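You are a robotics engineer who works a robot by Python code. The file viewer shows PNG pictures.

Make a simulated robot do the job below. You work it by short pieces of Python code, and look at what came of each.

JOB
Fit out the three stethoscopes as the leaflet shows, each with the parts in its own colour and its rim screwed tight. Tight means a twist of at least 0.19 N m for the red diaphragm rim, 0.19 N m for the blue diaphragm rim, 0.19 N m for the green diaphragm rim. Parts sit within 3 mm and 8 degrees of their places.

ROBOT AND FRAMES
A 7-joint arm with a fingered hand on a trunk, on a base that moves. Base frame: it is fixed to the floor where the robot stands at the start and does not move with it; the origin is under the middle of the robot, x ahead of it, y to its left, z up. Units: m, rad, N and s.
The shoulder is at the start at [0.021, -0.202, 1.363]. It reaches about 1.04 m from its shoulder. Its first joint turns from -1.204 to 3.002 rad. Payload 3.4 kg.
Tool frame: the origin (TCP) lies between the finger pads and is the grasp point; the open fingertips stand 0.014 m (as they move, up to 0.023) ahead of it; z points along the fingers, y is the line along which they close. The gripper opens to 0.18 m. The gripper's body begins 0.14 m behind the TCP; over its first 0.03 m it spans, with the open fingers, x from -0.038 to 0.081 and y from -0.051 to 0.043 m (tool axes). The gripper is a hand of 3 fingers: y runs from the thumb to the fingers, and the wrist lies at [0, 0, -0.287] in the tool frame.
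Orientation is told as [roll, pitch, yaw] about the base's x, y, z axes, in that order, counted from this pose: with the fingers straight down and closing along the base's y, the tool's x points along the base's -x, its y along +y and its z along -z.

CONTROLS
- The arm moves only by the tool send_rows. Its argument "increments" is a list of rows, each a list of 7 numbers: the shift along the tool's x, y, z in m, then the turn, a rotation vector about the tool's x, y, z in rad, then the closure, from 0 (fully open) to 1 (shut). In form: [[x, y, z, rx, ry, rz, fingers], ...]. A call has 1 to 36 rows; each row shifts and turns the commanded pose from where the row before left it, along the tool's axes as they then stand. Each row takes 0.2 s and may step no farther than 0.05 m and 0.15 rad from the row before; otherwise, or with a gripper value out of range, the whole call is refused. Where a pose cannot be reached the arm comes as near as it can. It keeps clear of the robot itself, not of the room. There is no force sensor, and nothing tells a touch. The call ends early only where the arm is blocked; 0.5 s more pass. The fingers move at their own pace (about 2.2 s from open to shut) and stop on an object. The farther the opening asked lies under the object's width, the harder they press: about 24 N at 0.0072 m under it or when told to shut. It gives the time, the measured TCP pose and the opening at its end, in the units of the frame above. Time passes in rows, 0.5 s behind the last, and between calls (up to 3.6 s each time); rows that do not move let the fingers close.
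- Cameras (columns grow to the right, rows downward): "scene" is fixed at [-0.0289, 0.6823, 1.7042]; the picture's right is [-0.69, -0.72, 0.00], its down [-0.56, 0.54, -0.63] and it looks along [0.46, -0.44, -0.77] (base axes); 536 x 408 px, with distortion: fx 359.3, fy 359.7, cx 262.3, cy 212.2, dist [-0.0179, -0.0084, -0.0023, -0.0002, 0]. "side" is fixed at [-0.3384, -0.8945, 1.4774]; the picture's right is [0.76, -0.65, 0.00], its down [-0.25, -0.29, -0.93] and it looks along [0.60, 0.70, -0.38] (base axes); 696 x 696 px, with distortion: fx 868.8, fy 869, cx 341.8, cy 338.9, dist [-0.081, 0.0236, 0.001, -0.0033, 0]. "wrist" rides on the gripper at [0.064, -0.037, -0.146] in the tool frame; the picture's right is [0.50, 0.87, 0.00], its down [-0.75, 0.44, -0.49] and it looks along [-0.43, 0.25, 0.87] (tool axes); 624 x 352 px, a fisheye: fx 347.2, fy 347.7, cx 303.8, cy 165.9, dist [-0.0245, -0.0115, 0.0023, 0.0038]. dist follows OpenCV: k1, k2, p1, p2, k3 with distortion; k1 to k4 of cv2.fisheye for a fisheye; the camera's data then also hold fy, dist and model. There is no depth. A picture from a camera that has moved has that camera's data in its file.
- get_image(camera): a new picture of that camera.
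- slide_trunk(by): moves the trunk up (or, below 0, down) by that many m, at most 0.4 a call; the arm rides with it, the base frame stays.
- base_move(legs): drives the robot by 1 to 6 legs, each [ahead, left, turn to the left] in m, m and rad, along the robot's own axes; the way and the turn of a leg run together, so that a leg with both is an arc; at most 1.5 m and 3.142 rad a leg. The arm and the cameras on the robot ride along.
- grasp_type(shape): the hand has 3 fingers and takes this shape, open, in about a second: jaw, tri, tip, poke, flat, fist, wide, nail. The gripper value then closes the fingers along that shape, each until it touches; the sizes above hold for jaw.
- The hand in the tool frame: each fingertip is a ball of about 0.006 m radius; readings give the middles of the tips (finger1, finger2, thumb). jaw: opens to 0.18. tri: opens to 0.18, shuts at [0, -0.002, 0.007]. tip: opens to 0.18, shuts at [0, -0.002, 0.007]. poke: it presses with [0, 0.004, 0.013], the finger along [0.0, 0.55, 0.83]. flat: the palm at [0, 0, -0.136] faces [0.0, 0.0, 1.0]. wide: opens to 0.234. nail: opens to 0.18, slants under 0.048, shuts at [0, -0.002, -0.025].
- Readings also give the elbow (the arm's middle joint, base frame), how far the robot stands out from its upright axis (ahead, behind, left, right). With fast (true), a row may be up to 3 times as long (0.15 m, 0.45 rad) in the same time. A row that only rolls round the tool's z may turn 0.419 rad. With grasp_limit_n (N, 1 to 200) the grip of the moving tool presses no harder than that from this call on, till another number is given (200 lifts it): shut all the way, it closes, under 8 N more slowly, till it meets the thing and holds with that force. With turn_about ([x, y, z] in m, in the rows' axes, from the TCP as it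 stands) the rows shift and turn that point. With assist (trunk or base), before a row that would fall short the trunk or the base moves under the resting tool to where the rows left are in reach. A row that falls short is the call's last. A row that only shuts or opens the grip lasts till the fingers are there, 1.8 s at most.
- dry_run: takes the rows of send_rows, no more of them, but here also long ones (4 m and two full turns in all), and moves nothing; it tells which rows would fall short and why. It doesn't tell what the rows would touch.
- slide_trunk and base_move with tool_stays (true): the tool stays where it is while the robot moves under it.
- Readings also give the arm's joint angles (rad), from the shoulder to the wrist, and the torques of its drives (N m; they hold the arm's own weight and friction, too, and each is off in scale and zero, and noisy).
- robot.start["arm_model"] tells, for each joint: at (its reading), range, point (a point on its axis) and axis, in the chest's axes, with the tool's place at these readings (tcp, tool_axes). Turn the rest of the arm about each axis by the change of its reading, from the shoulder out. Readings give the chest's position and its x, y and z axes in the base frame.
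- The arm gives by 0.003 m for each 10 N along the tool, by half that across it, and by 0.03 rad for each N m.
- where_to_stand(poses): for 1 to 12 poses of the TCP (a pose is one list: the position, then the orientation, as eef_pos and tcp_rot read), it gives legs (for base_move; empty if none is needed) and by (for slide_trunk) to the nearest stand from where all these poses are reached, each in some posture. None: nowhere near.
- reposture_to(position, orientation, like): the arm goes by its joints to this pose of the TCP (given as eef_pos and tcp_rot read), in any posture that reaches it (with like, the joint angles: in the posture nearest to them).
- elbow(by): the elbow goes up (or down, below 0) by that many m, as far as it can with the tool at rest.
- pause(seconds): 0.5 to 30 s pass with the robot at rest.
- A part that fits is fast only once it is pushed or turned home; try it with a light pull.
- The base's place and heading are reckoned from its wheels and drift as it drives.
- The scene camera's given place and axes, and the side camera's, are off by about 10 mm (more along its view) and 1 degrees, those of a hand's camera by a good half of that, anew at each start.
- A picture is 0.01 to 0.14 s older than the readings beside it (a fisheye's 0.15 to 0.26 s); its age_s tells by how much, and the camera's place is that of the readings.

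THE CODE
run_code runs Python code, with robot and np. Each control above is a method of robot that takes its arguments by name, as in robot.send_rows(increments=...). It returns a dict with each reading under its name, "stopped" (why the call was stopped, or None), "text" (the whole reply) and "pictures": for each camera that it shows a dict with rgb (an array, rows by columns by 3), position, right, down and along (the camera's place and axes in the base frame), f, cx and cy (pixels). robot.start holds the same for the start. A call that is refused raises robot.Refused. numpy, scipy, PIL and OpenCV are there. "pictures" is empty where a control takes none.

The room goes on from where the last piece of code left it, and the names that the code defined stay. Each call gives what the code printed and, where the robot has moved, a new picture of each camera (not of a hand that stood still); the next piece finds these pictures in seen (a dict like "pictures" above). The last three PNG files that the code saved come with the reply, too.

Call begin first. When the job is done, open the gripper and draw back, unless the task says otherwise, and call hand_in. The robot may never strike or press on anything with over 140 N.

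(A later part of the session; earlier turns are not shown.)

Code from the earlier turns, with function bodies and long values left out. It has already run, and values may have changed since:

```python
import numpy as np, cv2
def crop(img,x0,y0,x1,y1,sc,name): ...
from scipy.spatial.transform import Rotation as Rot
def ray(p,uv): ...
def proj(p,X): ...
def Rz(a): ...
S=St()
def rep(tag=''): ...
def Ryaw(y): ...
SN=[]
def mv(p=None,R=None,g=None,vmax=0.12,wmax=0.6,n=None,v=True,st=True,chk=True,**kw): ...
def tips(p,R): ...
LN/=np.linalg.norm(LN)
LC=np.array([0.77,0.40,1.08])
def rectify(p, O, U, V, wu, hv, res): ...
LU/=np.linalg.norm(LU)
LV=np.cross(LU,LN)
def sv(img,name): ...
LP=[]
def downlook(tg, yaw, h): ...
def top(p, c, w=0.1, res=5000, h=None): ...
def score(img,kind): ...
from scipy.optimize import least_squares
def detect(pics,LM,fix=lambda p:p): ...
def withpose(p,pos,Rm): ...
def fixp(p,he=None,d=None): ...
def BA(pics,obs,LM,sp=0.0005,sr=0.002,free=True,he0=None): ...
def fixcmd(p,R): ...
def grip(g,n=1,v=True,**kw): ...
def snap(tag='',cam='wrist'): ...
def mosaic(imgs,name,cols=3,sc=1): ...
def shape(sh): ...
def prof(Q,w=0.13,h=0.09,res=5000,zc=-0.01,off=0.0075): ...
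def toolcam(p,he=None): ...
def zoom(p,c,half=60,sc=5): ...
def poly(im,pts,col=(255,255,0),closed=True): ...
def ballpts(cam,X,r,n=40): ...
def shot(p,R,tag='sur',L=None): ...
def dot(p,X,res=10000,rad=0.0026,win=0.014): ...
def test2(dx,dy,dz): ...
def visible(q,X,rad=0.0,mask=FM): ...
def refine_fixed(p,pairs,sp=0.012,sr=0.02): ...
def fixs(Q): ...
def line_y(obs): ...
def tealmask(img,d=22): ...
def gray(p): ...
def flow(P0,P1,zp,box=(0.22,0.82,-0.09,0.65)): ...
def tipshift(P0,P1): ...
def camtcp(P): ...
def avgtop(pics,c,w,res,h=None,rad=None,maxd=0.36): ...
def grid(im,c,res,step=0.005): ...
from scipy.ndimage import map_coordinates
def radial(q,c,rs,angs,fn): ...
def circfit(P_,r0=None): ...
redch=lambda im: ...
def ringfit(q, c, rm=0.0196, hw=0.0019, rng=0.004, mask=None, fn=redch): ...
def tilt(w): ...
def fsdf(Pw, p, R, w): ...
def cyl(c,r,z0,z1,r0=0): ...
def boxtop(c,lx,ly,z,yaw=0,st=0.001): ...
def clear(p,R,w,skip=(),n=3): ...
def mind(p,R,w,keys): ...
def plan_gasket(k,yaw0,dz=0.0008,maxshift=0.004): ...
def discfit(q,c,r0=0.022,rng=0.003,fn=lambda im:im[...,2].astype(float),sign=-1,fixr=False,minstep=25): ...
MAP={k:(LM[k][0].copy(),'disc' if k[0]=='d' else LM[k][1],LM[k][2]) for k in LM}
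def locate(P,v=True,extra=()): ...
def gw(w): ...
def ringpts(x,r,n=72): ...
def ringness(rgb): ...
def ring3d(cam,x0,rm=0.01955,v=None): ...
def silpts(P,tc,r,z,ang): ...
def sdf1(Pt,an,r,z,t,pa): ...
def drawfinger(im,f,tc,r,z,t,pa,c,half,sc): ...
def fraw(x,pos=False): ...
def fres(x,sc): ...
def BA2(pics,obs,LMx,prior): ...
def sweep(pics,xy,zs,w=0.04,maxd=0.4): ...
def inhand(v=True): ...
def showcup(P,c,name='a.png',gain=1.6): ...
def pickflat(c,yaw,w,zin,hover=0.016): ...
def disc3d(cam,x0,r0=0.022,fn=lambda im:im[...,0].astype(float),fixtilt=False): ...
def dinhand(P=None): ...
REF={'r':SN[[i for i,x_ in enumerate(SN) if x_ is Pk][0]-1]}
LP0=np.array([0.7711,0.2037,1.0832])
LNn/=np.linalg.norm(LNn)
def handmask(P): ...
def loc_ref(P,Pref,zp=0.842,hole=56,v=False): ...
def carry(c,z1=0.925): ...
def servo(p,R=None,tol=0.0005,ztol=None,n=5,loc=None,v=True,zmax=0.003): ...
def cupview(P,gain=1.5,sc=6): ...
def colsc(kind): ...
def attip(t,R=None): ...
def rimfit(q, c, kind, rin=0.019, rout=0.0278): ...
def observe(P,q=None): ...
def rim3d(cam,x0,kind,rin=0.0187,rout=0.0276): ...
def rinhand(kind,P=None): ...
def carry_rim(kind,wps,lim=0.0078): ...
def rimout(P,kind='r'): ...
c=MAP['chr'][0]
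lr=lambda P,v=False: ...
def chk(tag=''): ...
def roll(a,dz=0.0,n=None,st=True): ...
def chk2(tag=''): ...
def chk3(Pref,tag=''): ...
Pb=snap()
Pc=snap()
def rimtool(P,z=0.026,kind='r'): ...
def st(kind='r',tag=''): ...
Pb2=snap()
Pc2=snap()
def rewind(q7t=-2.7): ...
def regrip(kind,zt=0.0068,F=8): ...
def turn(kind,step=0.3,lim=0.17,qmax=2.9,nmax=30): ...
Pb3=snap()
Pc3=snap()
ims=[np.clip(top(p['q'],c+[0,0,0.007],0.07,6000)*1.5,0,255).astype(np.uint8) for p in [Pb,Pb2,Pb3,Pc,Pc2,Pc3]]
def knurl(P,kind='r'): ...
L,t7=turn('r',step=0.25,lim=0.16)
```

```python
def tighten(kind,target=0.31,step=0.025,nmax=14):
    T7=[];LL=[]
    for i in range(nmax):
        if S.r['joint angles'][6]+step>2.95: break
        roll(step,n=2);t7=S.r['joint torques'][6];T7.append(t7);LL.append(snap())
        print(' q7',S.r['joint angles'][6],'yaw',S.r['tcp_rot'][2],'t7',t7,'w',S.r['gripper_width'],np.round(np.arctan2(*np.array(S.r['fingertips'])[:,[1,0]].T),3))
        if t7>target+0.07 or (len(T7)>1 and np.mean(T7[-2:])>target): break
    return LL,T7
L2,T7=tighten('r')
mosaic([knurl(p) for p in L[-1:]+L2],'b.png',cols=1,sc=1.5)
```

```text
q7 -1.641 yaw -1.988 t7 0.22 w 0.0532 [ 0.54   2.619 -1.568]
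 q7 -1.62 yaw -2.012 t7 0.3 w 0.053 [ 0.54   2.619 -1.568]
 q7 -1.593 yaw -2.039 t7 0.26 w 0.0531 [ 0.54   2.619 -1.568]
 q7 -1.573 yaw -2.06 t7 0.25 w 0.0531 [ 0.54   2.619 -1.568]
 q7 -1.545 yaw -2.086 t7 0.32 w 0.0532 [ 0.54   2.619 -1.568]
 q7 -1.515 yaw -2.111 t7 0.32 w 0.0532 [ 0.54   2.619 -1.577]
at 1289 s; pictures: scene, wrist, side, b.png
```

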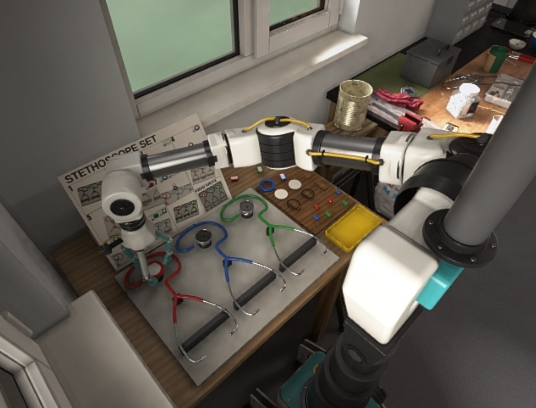

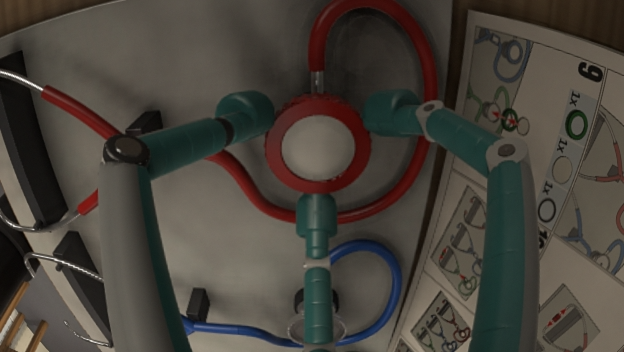

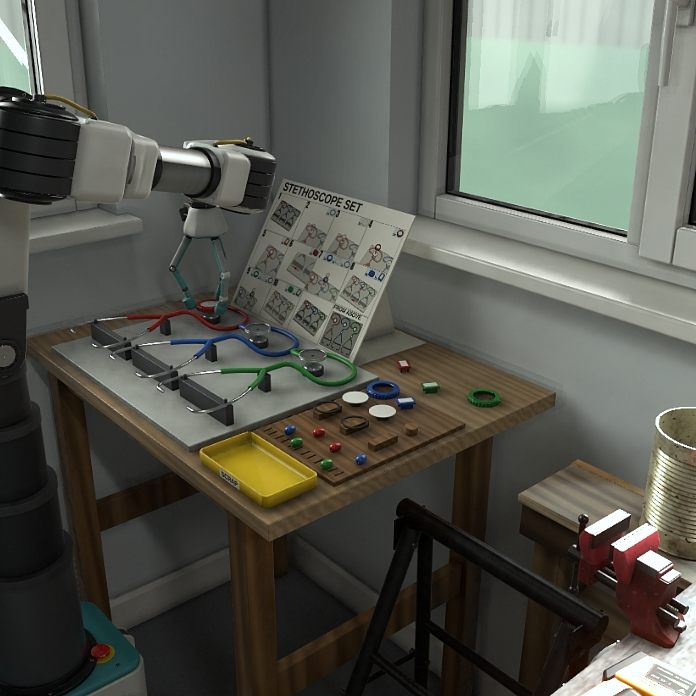

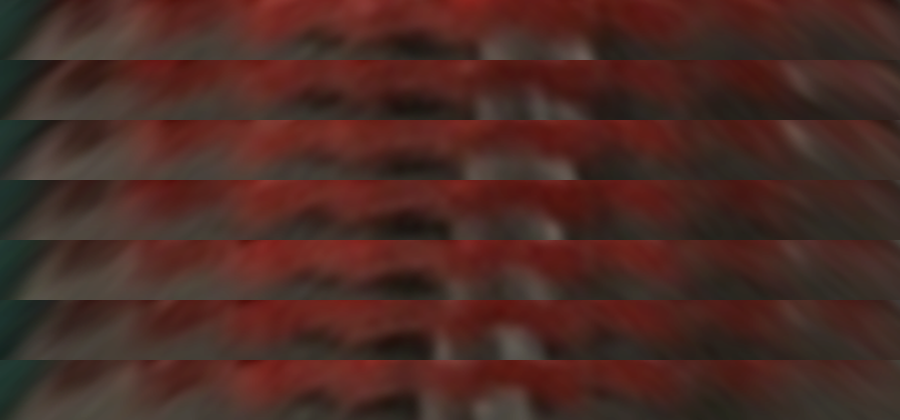

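```python
grip(gw(0.068),2);print('t7 free',S.r['joint torques'][6])
mv(S.p+[0,0,0.05],vmax=0.04,v=False)
roll(2.9+S.r['joint angles'][6]*-1-1.32,n=14);rep()
P=snap();loc_ref(P,REF['r'],hole=66,v=True);print(np.round(rim3d(P['q'],np.r_[c+[0,0,0.007],0,0],'r'),4))
sv(cupview(P,sc=6),'a.png')
del MAP['chr'];CHR=c.copy()
```

```text
g 0.6222222222222222 w 0.0675 [[0.0344, 0.0198, 0.0065], [-0.0354, 0.0197, 0.007], [0.0004, -0.0402, 0.0067]]
t7 free -0.04
 t 1302.6 pos [0.5399 0.5554 0.9247] rpy [0.001 0.    1.102] err mm [-0.5  0.  -5.4] rot [0.    0.001 0.008] w 0.0675 q [ 1.31 -0.17 -1.31  0.96 -1.97  1.65  1.55]
  ref n 85 med 1.04 d [ 0.3 -0.2  0.1 -0.  -2.7  0.1]
[ 0.5412  0.5536  0.8701  0.0142 -0.0151]
at 1303 s; pictures: scene, wrist, side, a.png
```

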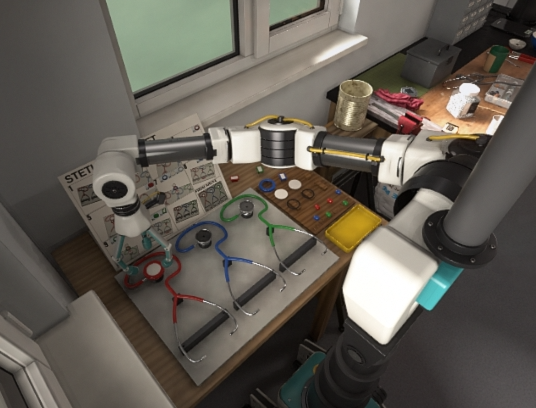

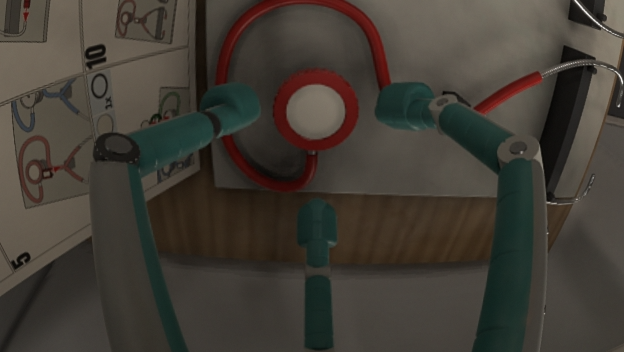

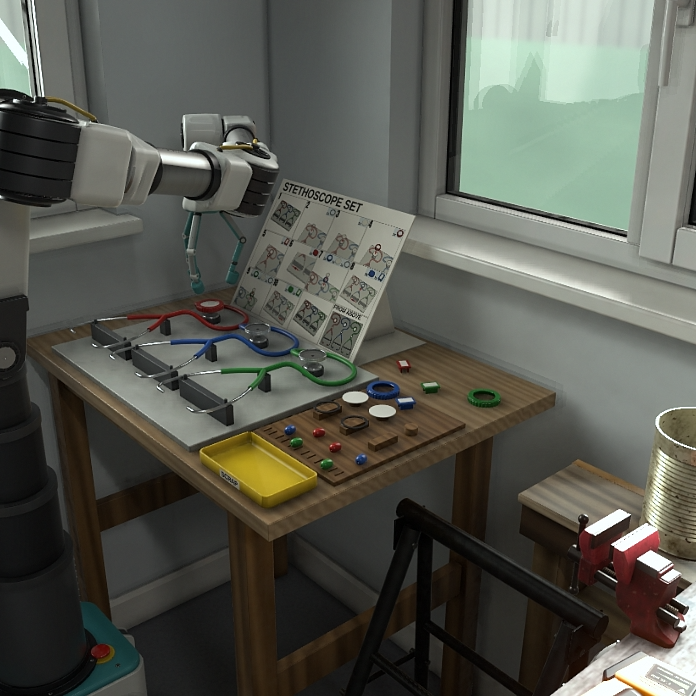

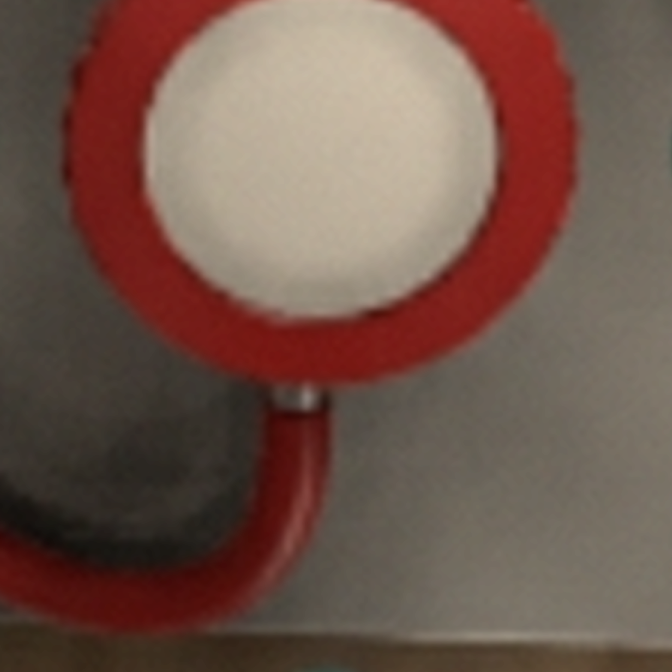

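```python
print(len(LP),LP0,LU,LV,LNn,LC,LN)
mosaic([p['rgb'] for p in LP],'a.png',cols=2)
for p in LP: print(np.round(p['position'],3),np.round(p['along'],2),'q' in p)
```

```text
6 [0.7711 0.2037 1.0832] [-0.0345 -0.9994  0.    ] [-0.4978  0.0172 -0.8671] [-0.8702  0.026   0.492 ] [0.77 0.4  1.08] [-0.8666  0.0299  0.4981]
[0.505 0.29  1.155] [ 0.82 -0.   -0.58] False
[0.508 0.4   1.156] [ 0.82 -0.   -0.58] False
[0.511 0.51  1.154] [ 0.82 -0.   -0.58] False
[0.468 0.5   1.077] [ 0.76 -0.   -0.65] False
[0.464 0.358 1.074] [ 0.76 -0.   -0.65] False
[0.458 0.27  1.073] [ 0.76 -0.   -0.65] False
at 1303 s; pictures: a.png
```

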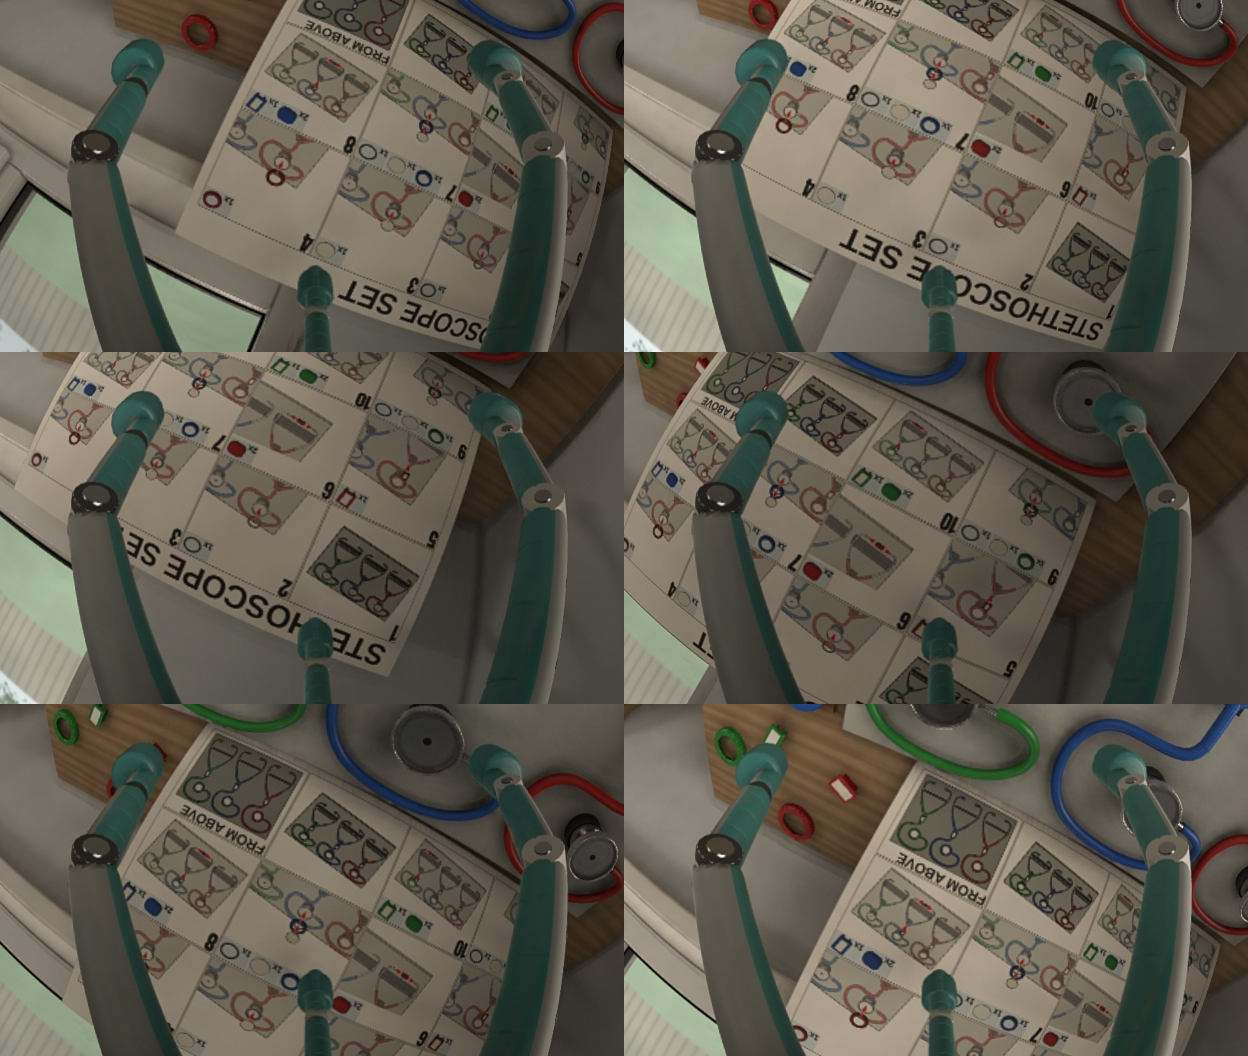

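```python
def lrect(P,u,v,wu,hv,res=12000):
    q=P.get('q') or fixp(P);return rectify(q,LP0+LU*u+LV*v,LU,LV,wu,hv,res)
im=lrect(LP[5],-0.07,0.245,0.16,0.12,6000);sv(np.clip(im*1.8,0,255).astype(np.uint8),'a.png')
im=lrect(LP[3],-0.36,0.15,0.14,0.11,7000);sv(np.clip(im*2.0,0,255).astype(np.uint8),'b.png')
```

```text
at 1303 s; pictures: a.png, b.png
```

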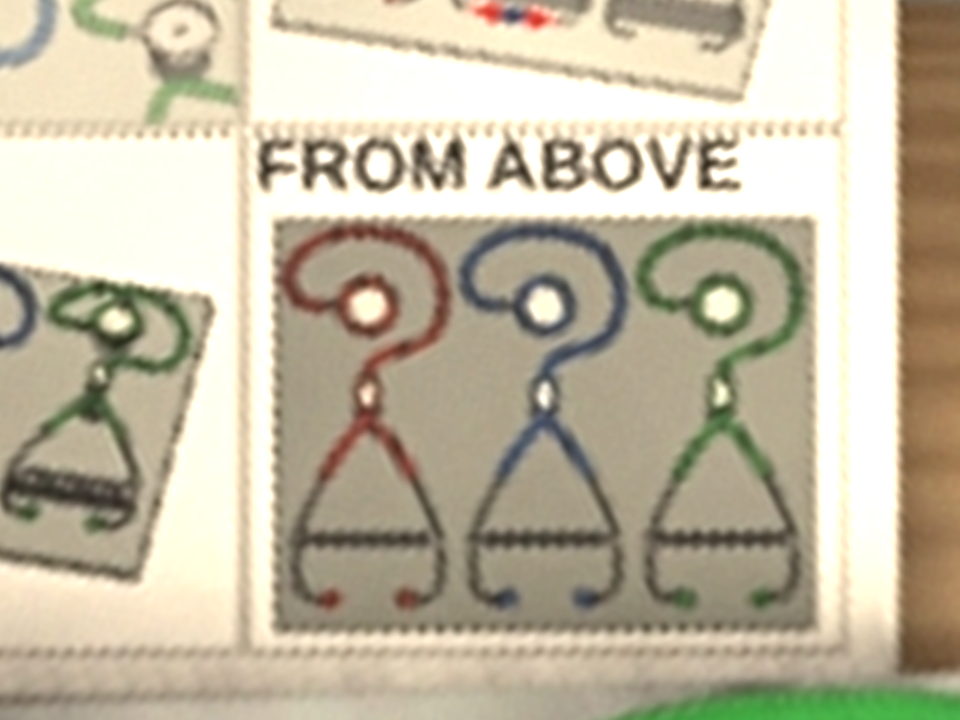

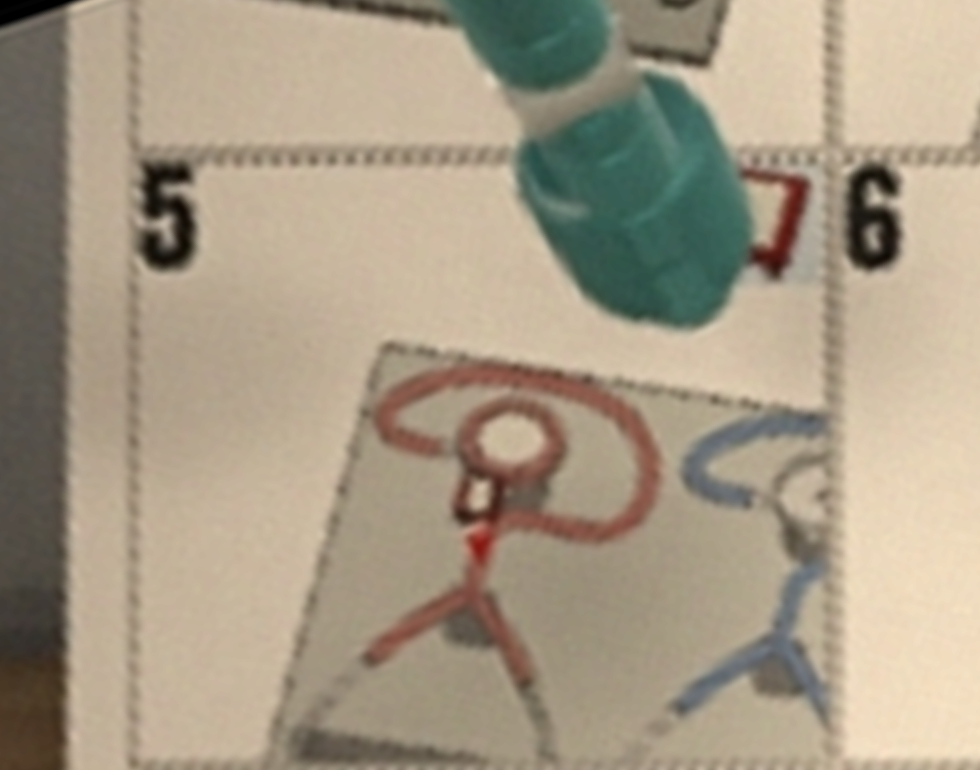

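```python
MAP['rimr']=(np.array([0.5402,0.5554,0.8700]),'rim','r')
grip(gw(0.12),3,v=False,grasp_limit_n=5)
TS=[]
tg=np.array([0.462,0.5554,0.866])
for yaw in [1.05,2.6,4.0]:
    p,R=downlook(tg,yaw,0.045)
    if yaw==4.0: 
        mv(p,Ryaw(3.3),v=False)
    P=shot(p,R,L=TS);locate(P)
mosaic([grid(top(P['q'],tg+[0,0,0.002],0.09,6000)*1.6,tg,6000,0.01) for P in TS],'a.png',cols=3)
mosaic([P['rgb'] for P in TS],'b.png',cols=2)
```

```text
s2 t 1308.5 pos [0.4617 0.5229 0.9065] rpy [0.004 0.001 1.057] err mm [-0.4  0.3 -4.5] rot [0.001 0.004 0.007] w 0.1199 q [ 1.21 -0.03 -1.34  1.34 -2.    1.7   1.82]
s1 t 1314.3 pos [0.4938 0.5544 0.907 ] rpy [ 0.002 -0.002  2.6  ] err mm [-1.  -0.4 -4. ] rot [-0.001  0.003  0.   ] w 0.1199 q [ 1.33 -0.13 -1.46  1.12 -1.86  1.58  0.21]
  loc {'chb': 0.1} d [-0.1  0.4 -0.7  0.7  0.3  0.2]
s1 t 1322.9 pos [0.4667 0.5879 0.9079] rpy [-0.003 -0.001 -2.284] err mm [-1.5  0.3 -3.1] rot [ 0.001  0.003 -0.001] w 0.1199 q [ 1.37 -0.2  -1.54  1.09 -1.8   1.54 -1.13]
  loc {'chb': 0.1} d [-1.1  0.6  0.2 -0.8 -0.5 -0.4]
at 1323 s; pictures: scene, wrist, side, a.png, b.png
```

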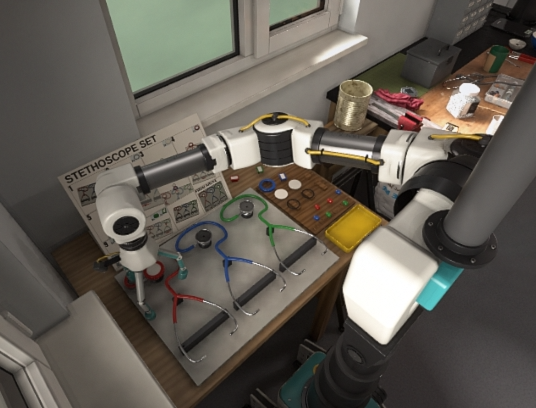

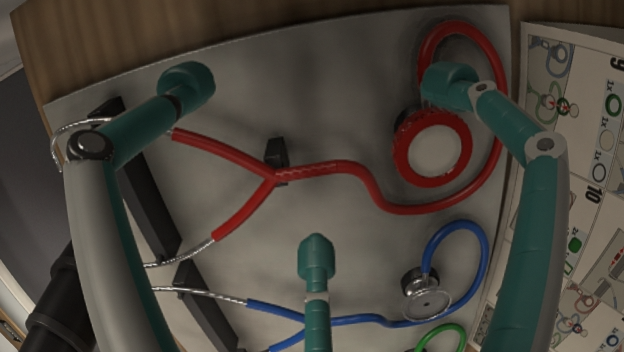

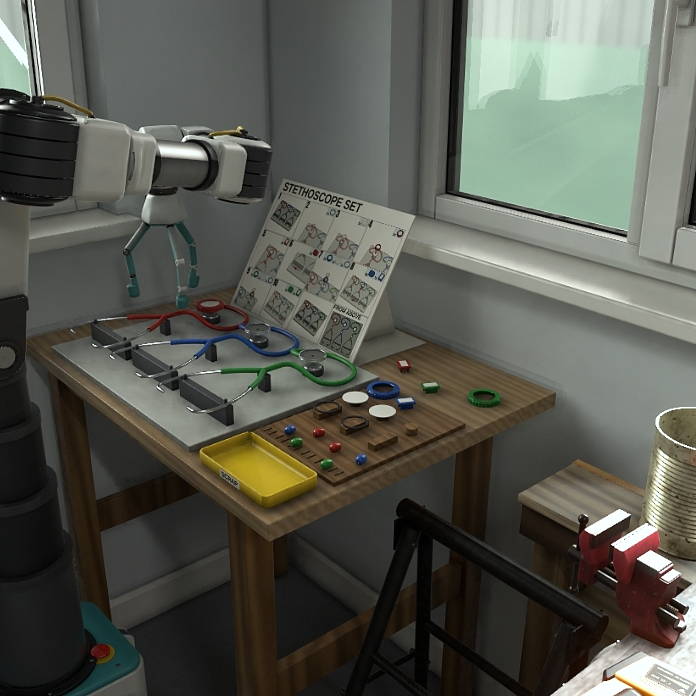

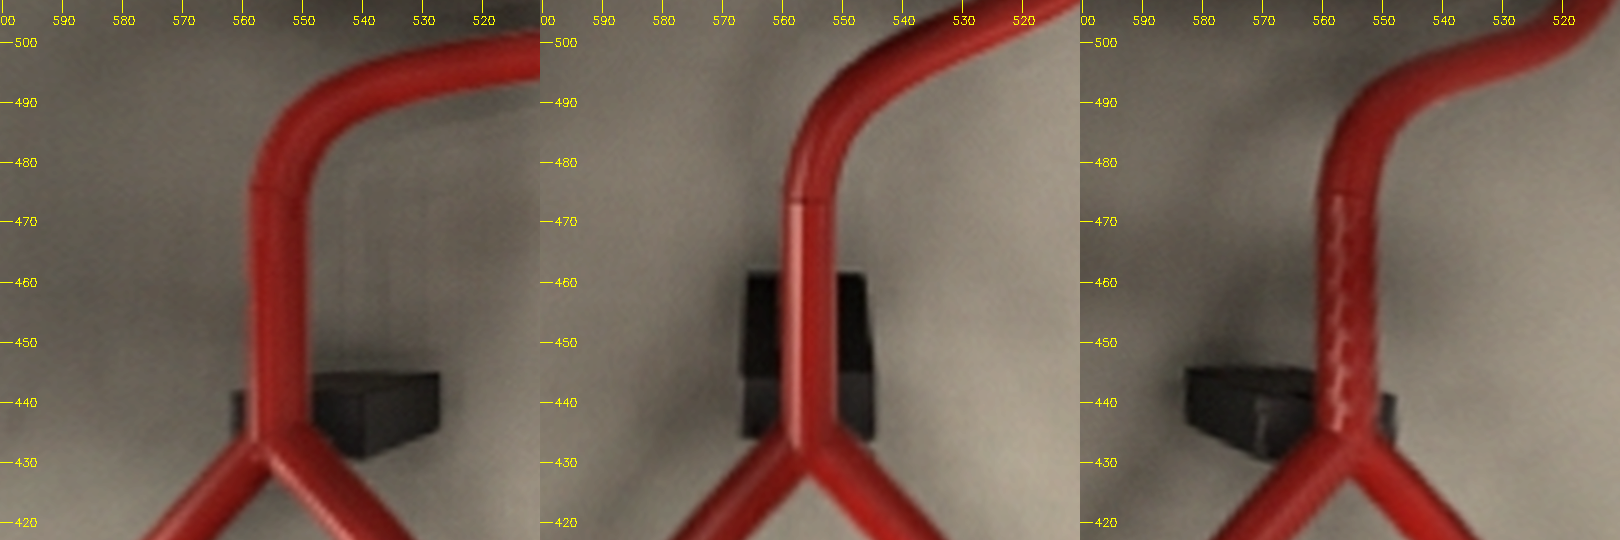

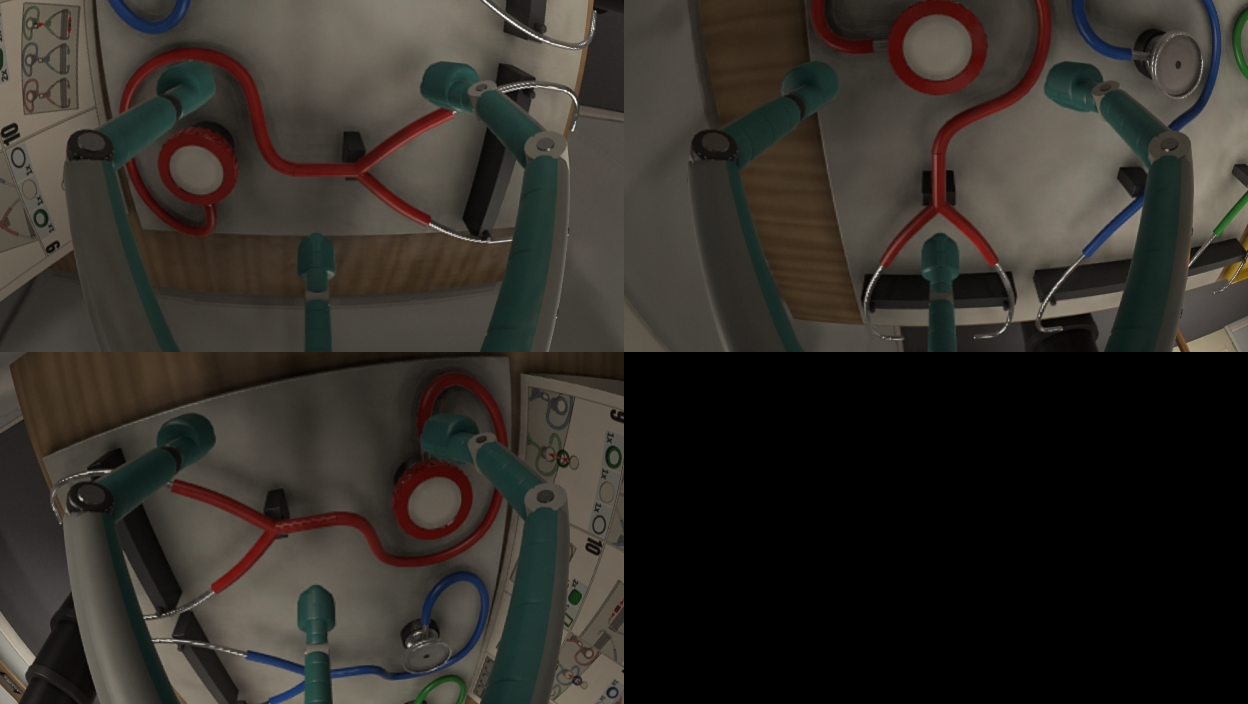

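```python
mv([0.47,0.56,0.94],Ryaw(2.6),v=False);grip(gw(0.075),2,v=False)
mv([0.48,0.35,0.94],Ryaw(1.05),v=False)
mv([0.56,0.10,0.93],Ryaw(0.3),v=False)
TG=[]
tg=np.array([0.692,0.145,0.828])
for p,yaw in [([0.655,0.105,0.875],0.0),([0.645,0.115,0.872],-0.5),([0.675,0.095,0.875],0.8)]:
    P=shot(p,Ryaw(yaw),L=TG);locate(P)
mosaic([grid(top(P['q'],tg+[0,0,0.0035],0.06,9000)*1.6,tg,9000,0.01) for P in TG],'a.png',cols=3)
mosaic([P['rgb'] for P in TG],'b.png',cols=2)
```

```text
s3 t 1348.7 pos [0.6544 0.1046 0.87  ] rpy [0.001 0.004 0.005] err mm [-0.6 -0.4 -5. ] rot [0.001 0.004 0.005] w 0.0746 q [ 1.16  0.64 -1.15  1.15 -1.94  1.58  2.01]
  loc {'chg': 0.1} d [ 0.3 -0.2 -0.4 -0.5 -0.8  0.2]
s3 t 1353.3 pos [0.6448 0.1138 0.8674] rpy [ 0.002  0.006 -0.494] err mm [-0.2 -1.2 -4.6] rot [0.005 0.004 0.006] w 0.0746 q [ 1.13  0.64 -1.11  1.19 -1.97  1.6   2.54]
s3 t 1360.0 pos [0.6754 0.0938 0.8703] rpy [0.002 0.    0.802] err mm [ 0.4 -1.2 -4.7] rot [0.001 0.001 0.002] w 0.0746 q [ 1.22  0.61 -1.2   1.04 -1.91  1.54  1.16]
  loc {'d1': 0.2, 'tg': 0.4, 'rimb': 0.3} d [-0.5 -0.1 -0.2  0.1  0.4  1.7]
at 1360 s; pictures: scene, wrist, side, a.png, b.png
```

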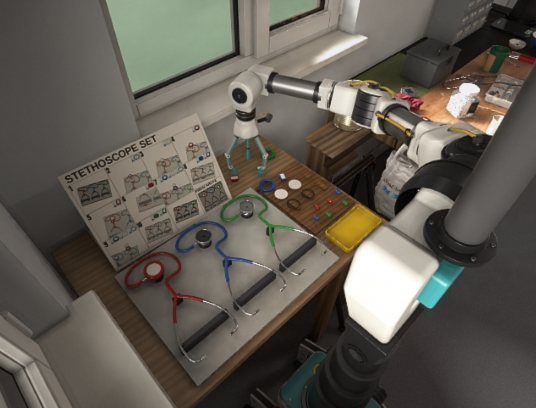

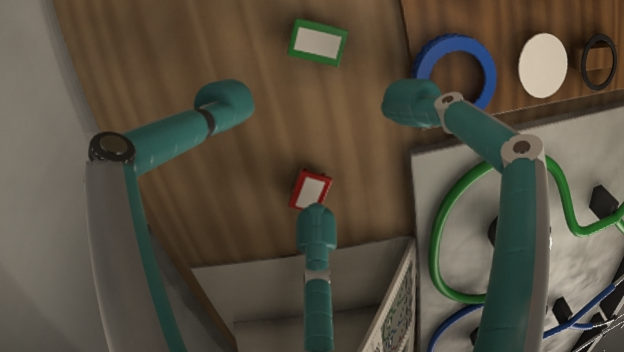

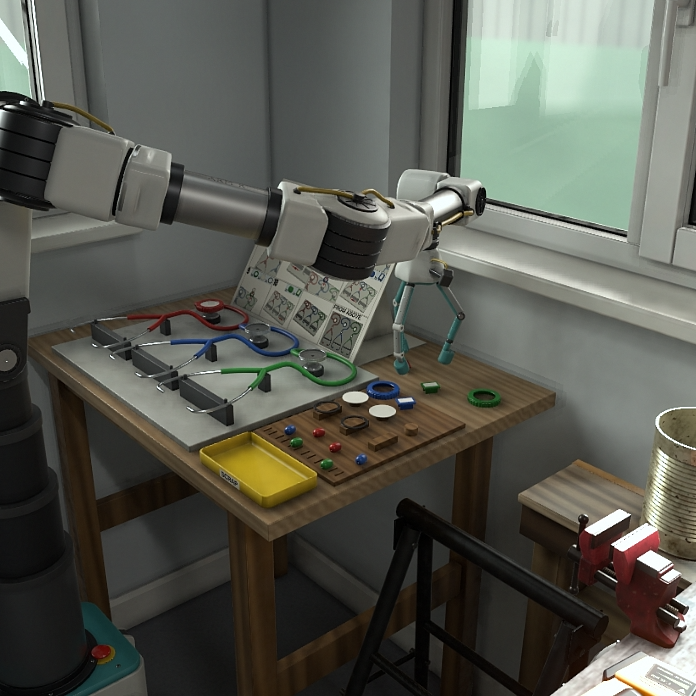

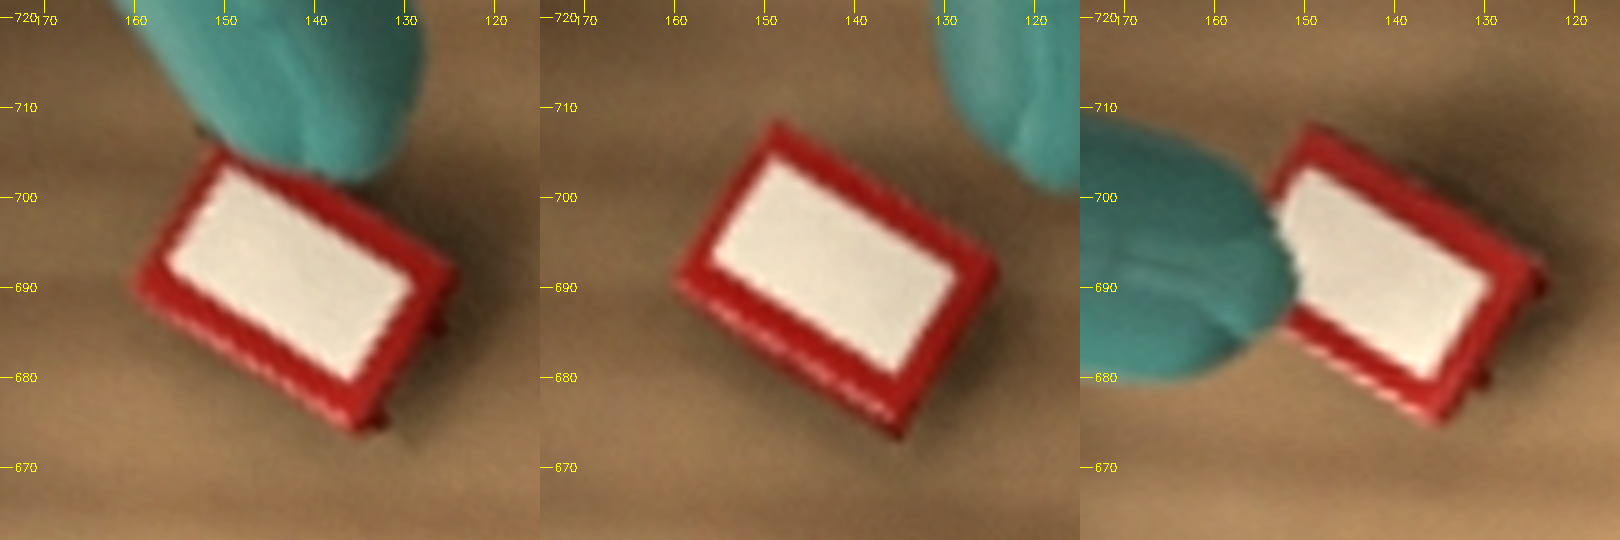

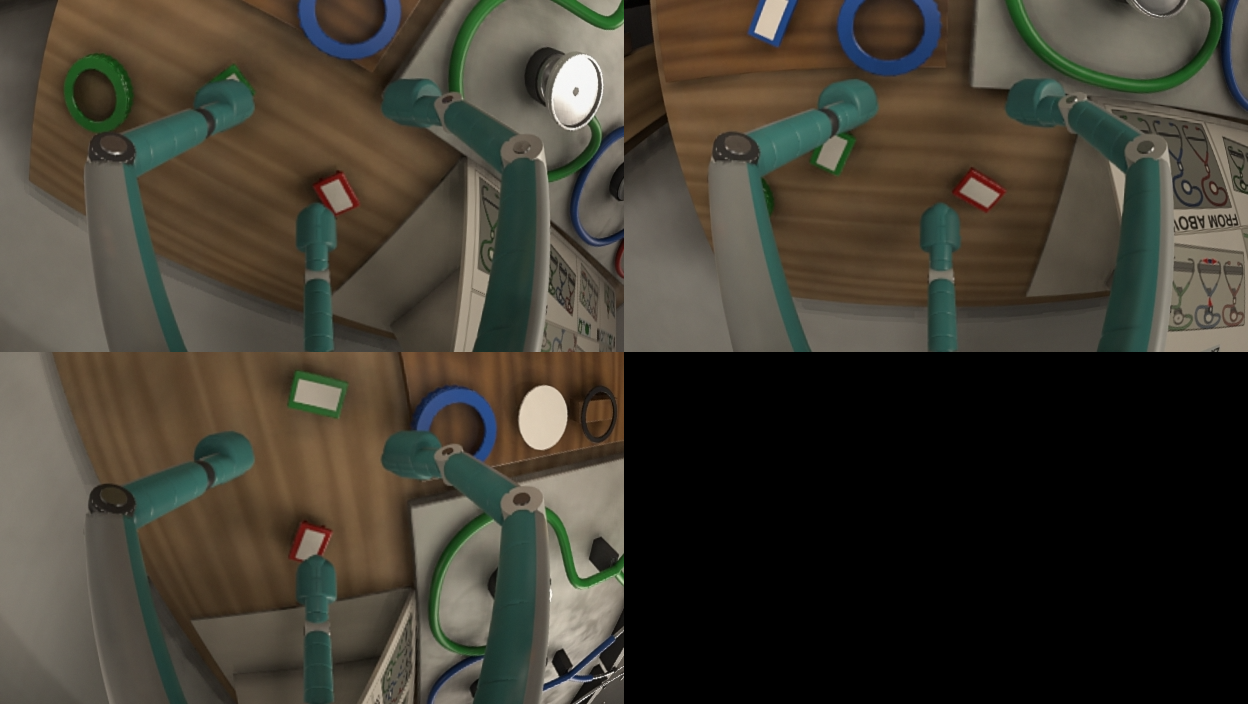

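```python
cand=[]
for i,P_ in enumerate(SN):
    if P_['f']>350 or P_.get('model')!='fisheye': continue
    for k in ['tb','tg']:
        X=MAP[k][0];q=P_.get('q') or fixp(P_);d=X-q['position'];dist=np.linalg.norm(d);el=np.degrees(np.arccos(-d[2]/dist))
        if d@q['along']<0.05: continue
        uv=proj(q,X)
        if 25<uv[0]<600 and 25<uv[1]<327 and dist<0.3 and el>36 and not handmask(P_)[int(uv[1]),int(uv[0])]: cand.append((el,dist,i,k,uv))
cand.sort(key=lambda t:-np.sin(np.radians(t[0]))/t[1]);print(len(cand))
sel=[];seen_=[]
for el,dist,i,k,uv in cand:
    if all(np.linalg.norm(SN[i]['position']-SN[j]['position'])>0.03 or k!=kk for j,kk in seen_): seen_.append((i,k));sel.append((el,dist,i,k,uv))
    if len(sel)==8: break
print([(round(e),round(d,2),i,k) for e,d,i,k,_ in sel])
mosaic([np.clip(zoom(SN[i],tuple(uv.astype(int)),32,6)[0]*1.6,0,255).astype(np.uint8) for e,d,i,k,uv in sel],'a.png',cols=4)
crop(snap(cam='side')['rgb'],380,345,460,425,10,'b.png')
```

```text
25
[(42, np.float64(0.21), 72, 'tg'), (46, np.float64(0.23), 105, 'tb'), (47, np.float64(0.28), 143, 'tg')]
at 1360 s; pictures: a.png, b.png
```

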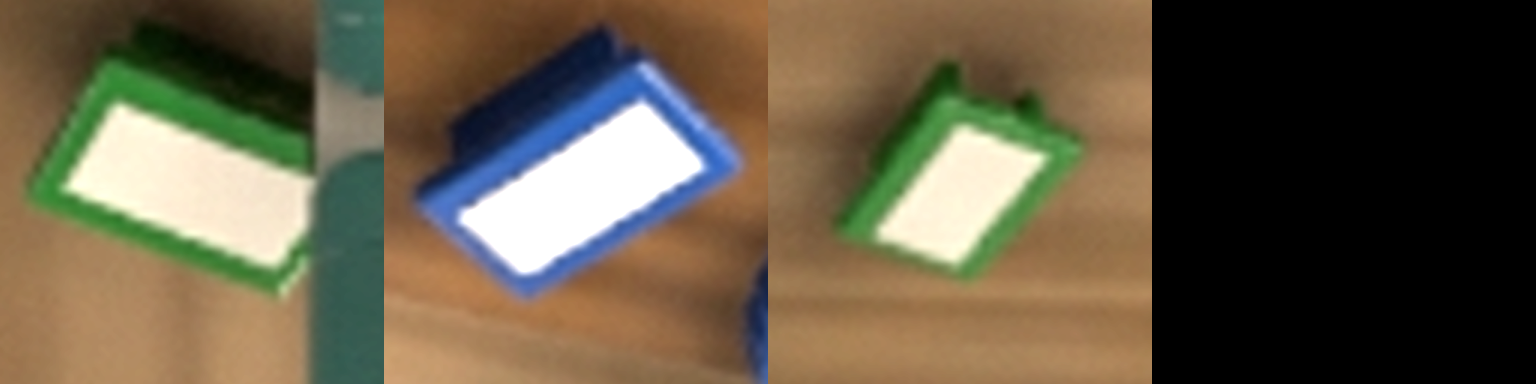

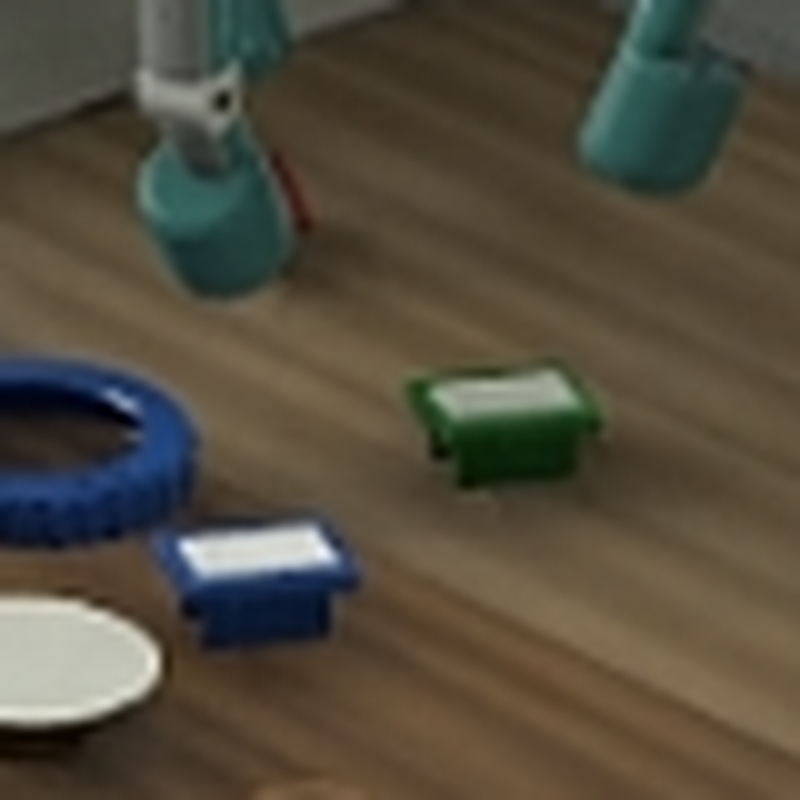

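```python
LBL=[0.0236,0.0128]
def lblpts(x,l,w):
    # x: centre xyz, yaw, tilt about own long axis, tilt about own short axis
    Rm=Rz(x[3])@Rot.from_rotvec([x[4],x[5],0]).as_matrix();a=np.linspace(-1,1,22)*0.82;b=np.linspace(-1,1,12)*0.7
    Pl=np.r_[np.c_[a*l/2,0*a+w/2],np.c_[a*l/2,0*a-w/2],np.c_[0*b+l/2,b*w/2],np.c_[0*b-l/2,b*w/2]]
    Nl=np.r_[[[0,1]]*22,[[0,-1]]*22,[[1,0]]*12,[[-1,0]]*12]
    return x[:3]+Pl@Rm[:,:2].T,Nl@Rm[:,:2].T,Nl,Rm
def labelfit(cam,x0,free=(0,1,3),dims=False,rngs=(7,3,2)):
    x=np.r_[x0,np.zeros(6-len(x0))].astype(float);lw=np.array(LBL);img=cam['rgb'].astype(float).min(2);tm=tealmask(cam['rgb'],2) if np.ndim(cam['rgb'])==3 else None;free=list(free);xi=x.copy()
    for rng in rngs:
        X,N3,Nl,Rm=lblpts(x,*lw);U=proj(cam,X);N=proj(cam,X+0.001*N3)-U;N/=np.linalg.norm(N,axis=1)[:,None]
        ss=np.arange(-rng-1.5,rng+1.5,0.1);Q=U[:,None]+N[:,None]*ss[:,None];v=map_coordinates(img,[Q[...,1],Q[...,0]],order=3)
        d=np.roll(v,10,1)-np.roll(v,-10,1);d[:,np.abs(ss)>rng]=-1e9;E=Q[np.arange(len(U)),d.argmax(1)]
        ok=(tm[np.clip(E[:,1].astype(int),0,351),np.clip(E[:,0].astype(int),0,623)]==0)&(d.max(1)>0.6*np.percentile(d.max(1),80));rays=ray(cam,E[ok]);nl=Nl[ok]
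        def res(y):
            z=x.copy();z[free]=y[:len(free)];l_=y[len(free):] if dims else lw
            Rm=Rz(z[3])@Rot.from_rotvec([z[4],z[5],0]).as_matrix();n_=Rm[:,2];o=cam['position'];Xl=((o+rays*(((z[:3]-o)@n_)/(rays@n_))[:,None])-z[:3])@Rm[:,:2]
            return np.r_[((Xl*nl).sum(1)-np.abs(nl)@l_/2)/0.00012,(z[4:]-xi[4:])/0.15]
        y0=np.r_[x[free],lw] if dims else x[free]
        o=least_squares(res,y0,loss='soft_l1',x_scale=np.r_[np.array([1e-3]*3+[0.05]*3)[free],[1e-3]*(2*dims)]);x[free]=o.x[:len(free)]
        if dims: lw=o.x[len(free):]
    return (x,lw,int(ok.sum())) if dims else (x,int(ok.sum()))
for P in TG:
    print(labelfit(P['q'],[0.692,0.1425,0.8315,1.01],dims=True))
print(labelfit(TG[2]['q'],np.r_[MAP['tg'][0],0.0],dims=True,rngs=(8,8,4,2)))
print(labelfit(TG[2]['q'],np.r_[MAP['tg'][0],-0.5],dims=True,rngs=(8,8,4,2)))
```

```text
(array([0.6915, 0.1429, 0.8315, 1.0107, 0.    , 0.    ]), array([0.0244, 0.0133]), 68)
(array([0.6924, 0.1424, 0.8315, 1.0112, 0.    , 0.    ]), array([0.0245, 0.0135]), 68)
(array([0.6916, 0.1431, 0.8315, 1.0103, 0.    , 0.    ]), array([0.0243, 0.0134]), 58)
(array([ 0.6637,  0.0478,  0.8313, -0.4752,  0.    ,  0.    ]), array([0.0242, 0.0132]), 68)
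(array([ 0.6637,  0.0478,  0.8313, -0.4756,  0.    ,  0.    ]), array([0.0242, 0.0131]), 68)
at 1360 s; pictures: none, as the robot has not moved
```

```python
LBL=[0.0243,0.0133]
MAP['tr']=(np.array([0.6918,0.1428,0.8316]),'w',0.012)
ya=1.011-np.pi/2;gR=Ryaw(ya);thd=np.array([np.cos(ya-np.pi/2),np.sin(ya-np.pi/2),0])
gp=MAP['tr'][0]+0.0026*thd+[0,0,0.0078];print(gp,thd)
mv([0.67,0.10,0.885],gR,v=False);grip(gw(0.035),3)
mv([gp[0],gp[1]-0.012,0.875],vmax=0.05);P=snap();locate(P);print(P['tcp'][0],labelfit(P['q'],[0.6918,0.1428,0.8316,1.011],dims=True))
```

```text
[0.6904 0.1406 0.8394] [-0.531  -0.8474  0.    ]
g 0.8055555555555556 w 0.0344 [[0.0205, 0.0119, 0.0074], [-0.0212, 0.0117, 0.008], [-0.0008, -0.0231, 0.0065]]
s2 t 1372.4 pos [0.6893 0.1281 0.871 ] rpy [-0.001 -0.001 -0.556] err mm [-1.1 -0.5 -4. ] rot [-0.001 -0.     0.004] w 0.0344 q [ 1.2   0.52 -1.12  0.98 -1.99  1.58  2.52]
  loc {'tg': 0.1} d [-0.6  2.5  0.3  0.6 -0.5 -0.6]
[0.6908 0.1278 0.87  ] (array([0.6914, 0.1428, 0.8316, 1.0088, 0.    , 0.    ]), array([0.0242, 0.0133]), 48)
at 1372 s; pictures: scene, wrist, side
```

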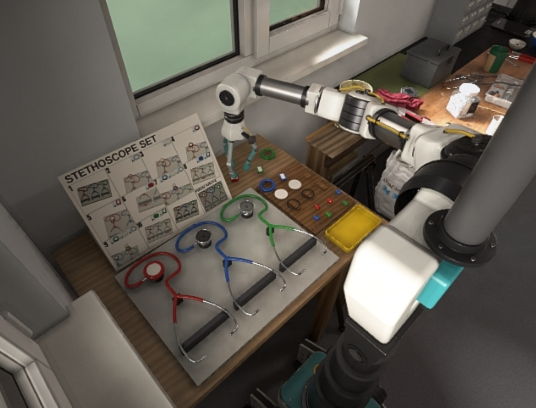

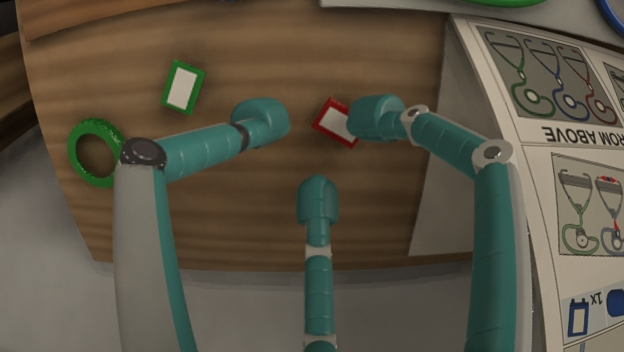

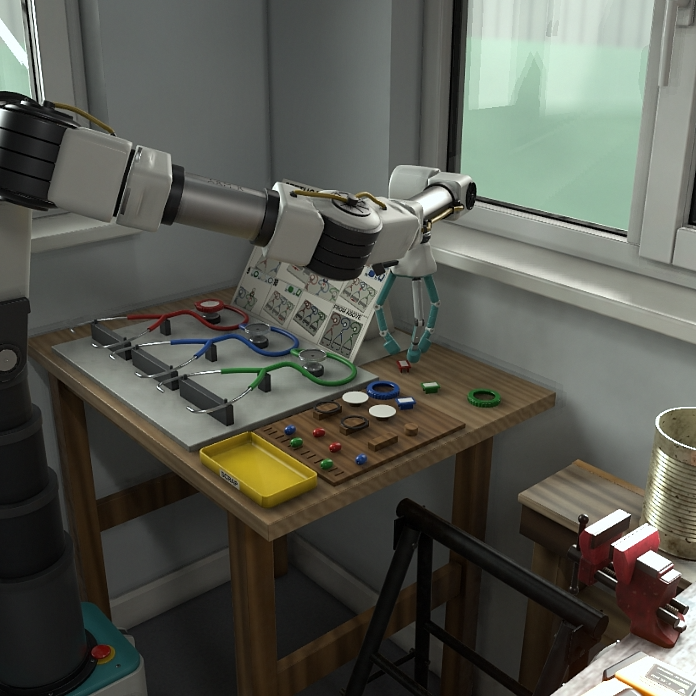

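```python
cam=toolcam(P)
def onaz(cam,uv,azt):
    n_=np.array([-np.sin(azt),np.cos(azt),0]);d=ray(cam,uv);return cam['position']+d*(-(cam['position']@n_)/(d@n_))
for uv in [(492,155),(513,152),(505,300),(528,290)]:
    X=onaz(cam,np.array(uv,float),np.radians(30));print(uv,np.round(X,4),'r',np.hypot(*X[:2]).round(4),'world at grasp',np.round(gp+gR@X,4))
TY={'tr':1.011,'tg':-0.475}
_obs1=observe
def observe(P,q=None):
    q=q or fixp(P);keep={k:v for k,v in MAP.items() if k in TY}
    for k in keep: del MAP[k]
    try: o=_obs1(P,q)
    finally: MAP.update(keep)
    for k,v_ in keep.items():
        X=v_[0]
        if np.linalg.norm(q['position']-X)<0.33 and (X-q['position'])@q['along']>0.05:
            uv=proj(q,X)
            if 25<uv[0]<600 and 25<uv[1]<327:
                try:
                    x,n=labelfit(q,np.r_[X,TY[k]])
                    if n>=45 and abs(x[3]-TY[k])<0.03 and np.linalg.norm(x[:3]-X)<0.005: o.append((k,proj(q,x[:3]),0.15))
                except Exception: pass
    return o
print(locate(P)[0])
```

```text
(492, 155) [ 0.0556  0.0321 -0.062 ] r 0.0642 world at grasp [0.6603 0.1973 0.9014]
(513, 152) [ 0.0612  0.0354 -0.0659] r 0.0707 world at grasp [0.6573 0.2031 0.9053]
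(505, 300) [ 0.0385  0.0223 -0.1124] r 0.0445 world at grasp [0.6696 0.1799 0.9518]
(528, 290) [ 0.0436  0.0252 -0.113 ] r 0.0503 world at grasp [0.6668 0.1851 0.9524]
  loc {'tg': 0.2, 'tr': 0.2} d [-0.4  2.5  0.3  1.1 -0.7 -2.3]
[0.691  0.1277 0.87  ]
at 1372 s; pictures: none, as the robot has not moved
```

```python
FA=P
ya=1.011-np.pi/6;gR=Ryaw(ya);pd=np.array([np.cos(1.011),np.sin(1.011),0])
gp=MAP['tr'][0]+0.0026*pd+[0,0,0.0078];print(gp)
mv([0.688,0.122,0.878],gR,v=False);mv(gp+[0,0,0.024],vmax=0.04,v=False)
P=servo(gp+[0,0,0.02],gR,tol=0.0008,ztol=0.001,n=3);locate(P)
```

```text
[0.6932 0.145  0.8394]
  servo err mm [-0.48  0.93  0.8 ] mrad [ 0.9 -5.1 -0.7]
  servo err mm [-0.01 -0.14  0.09] mrad [ 0.4 -6.6 -0.9]
  loc {'chg': 0.1, 'tr': 0.0} d [ 0.8 -0.3  0.5 -0.2  0.  -0. ]
at 1384 s; pictures: scene, wrist, side
```

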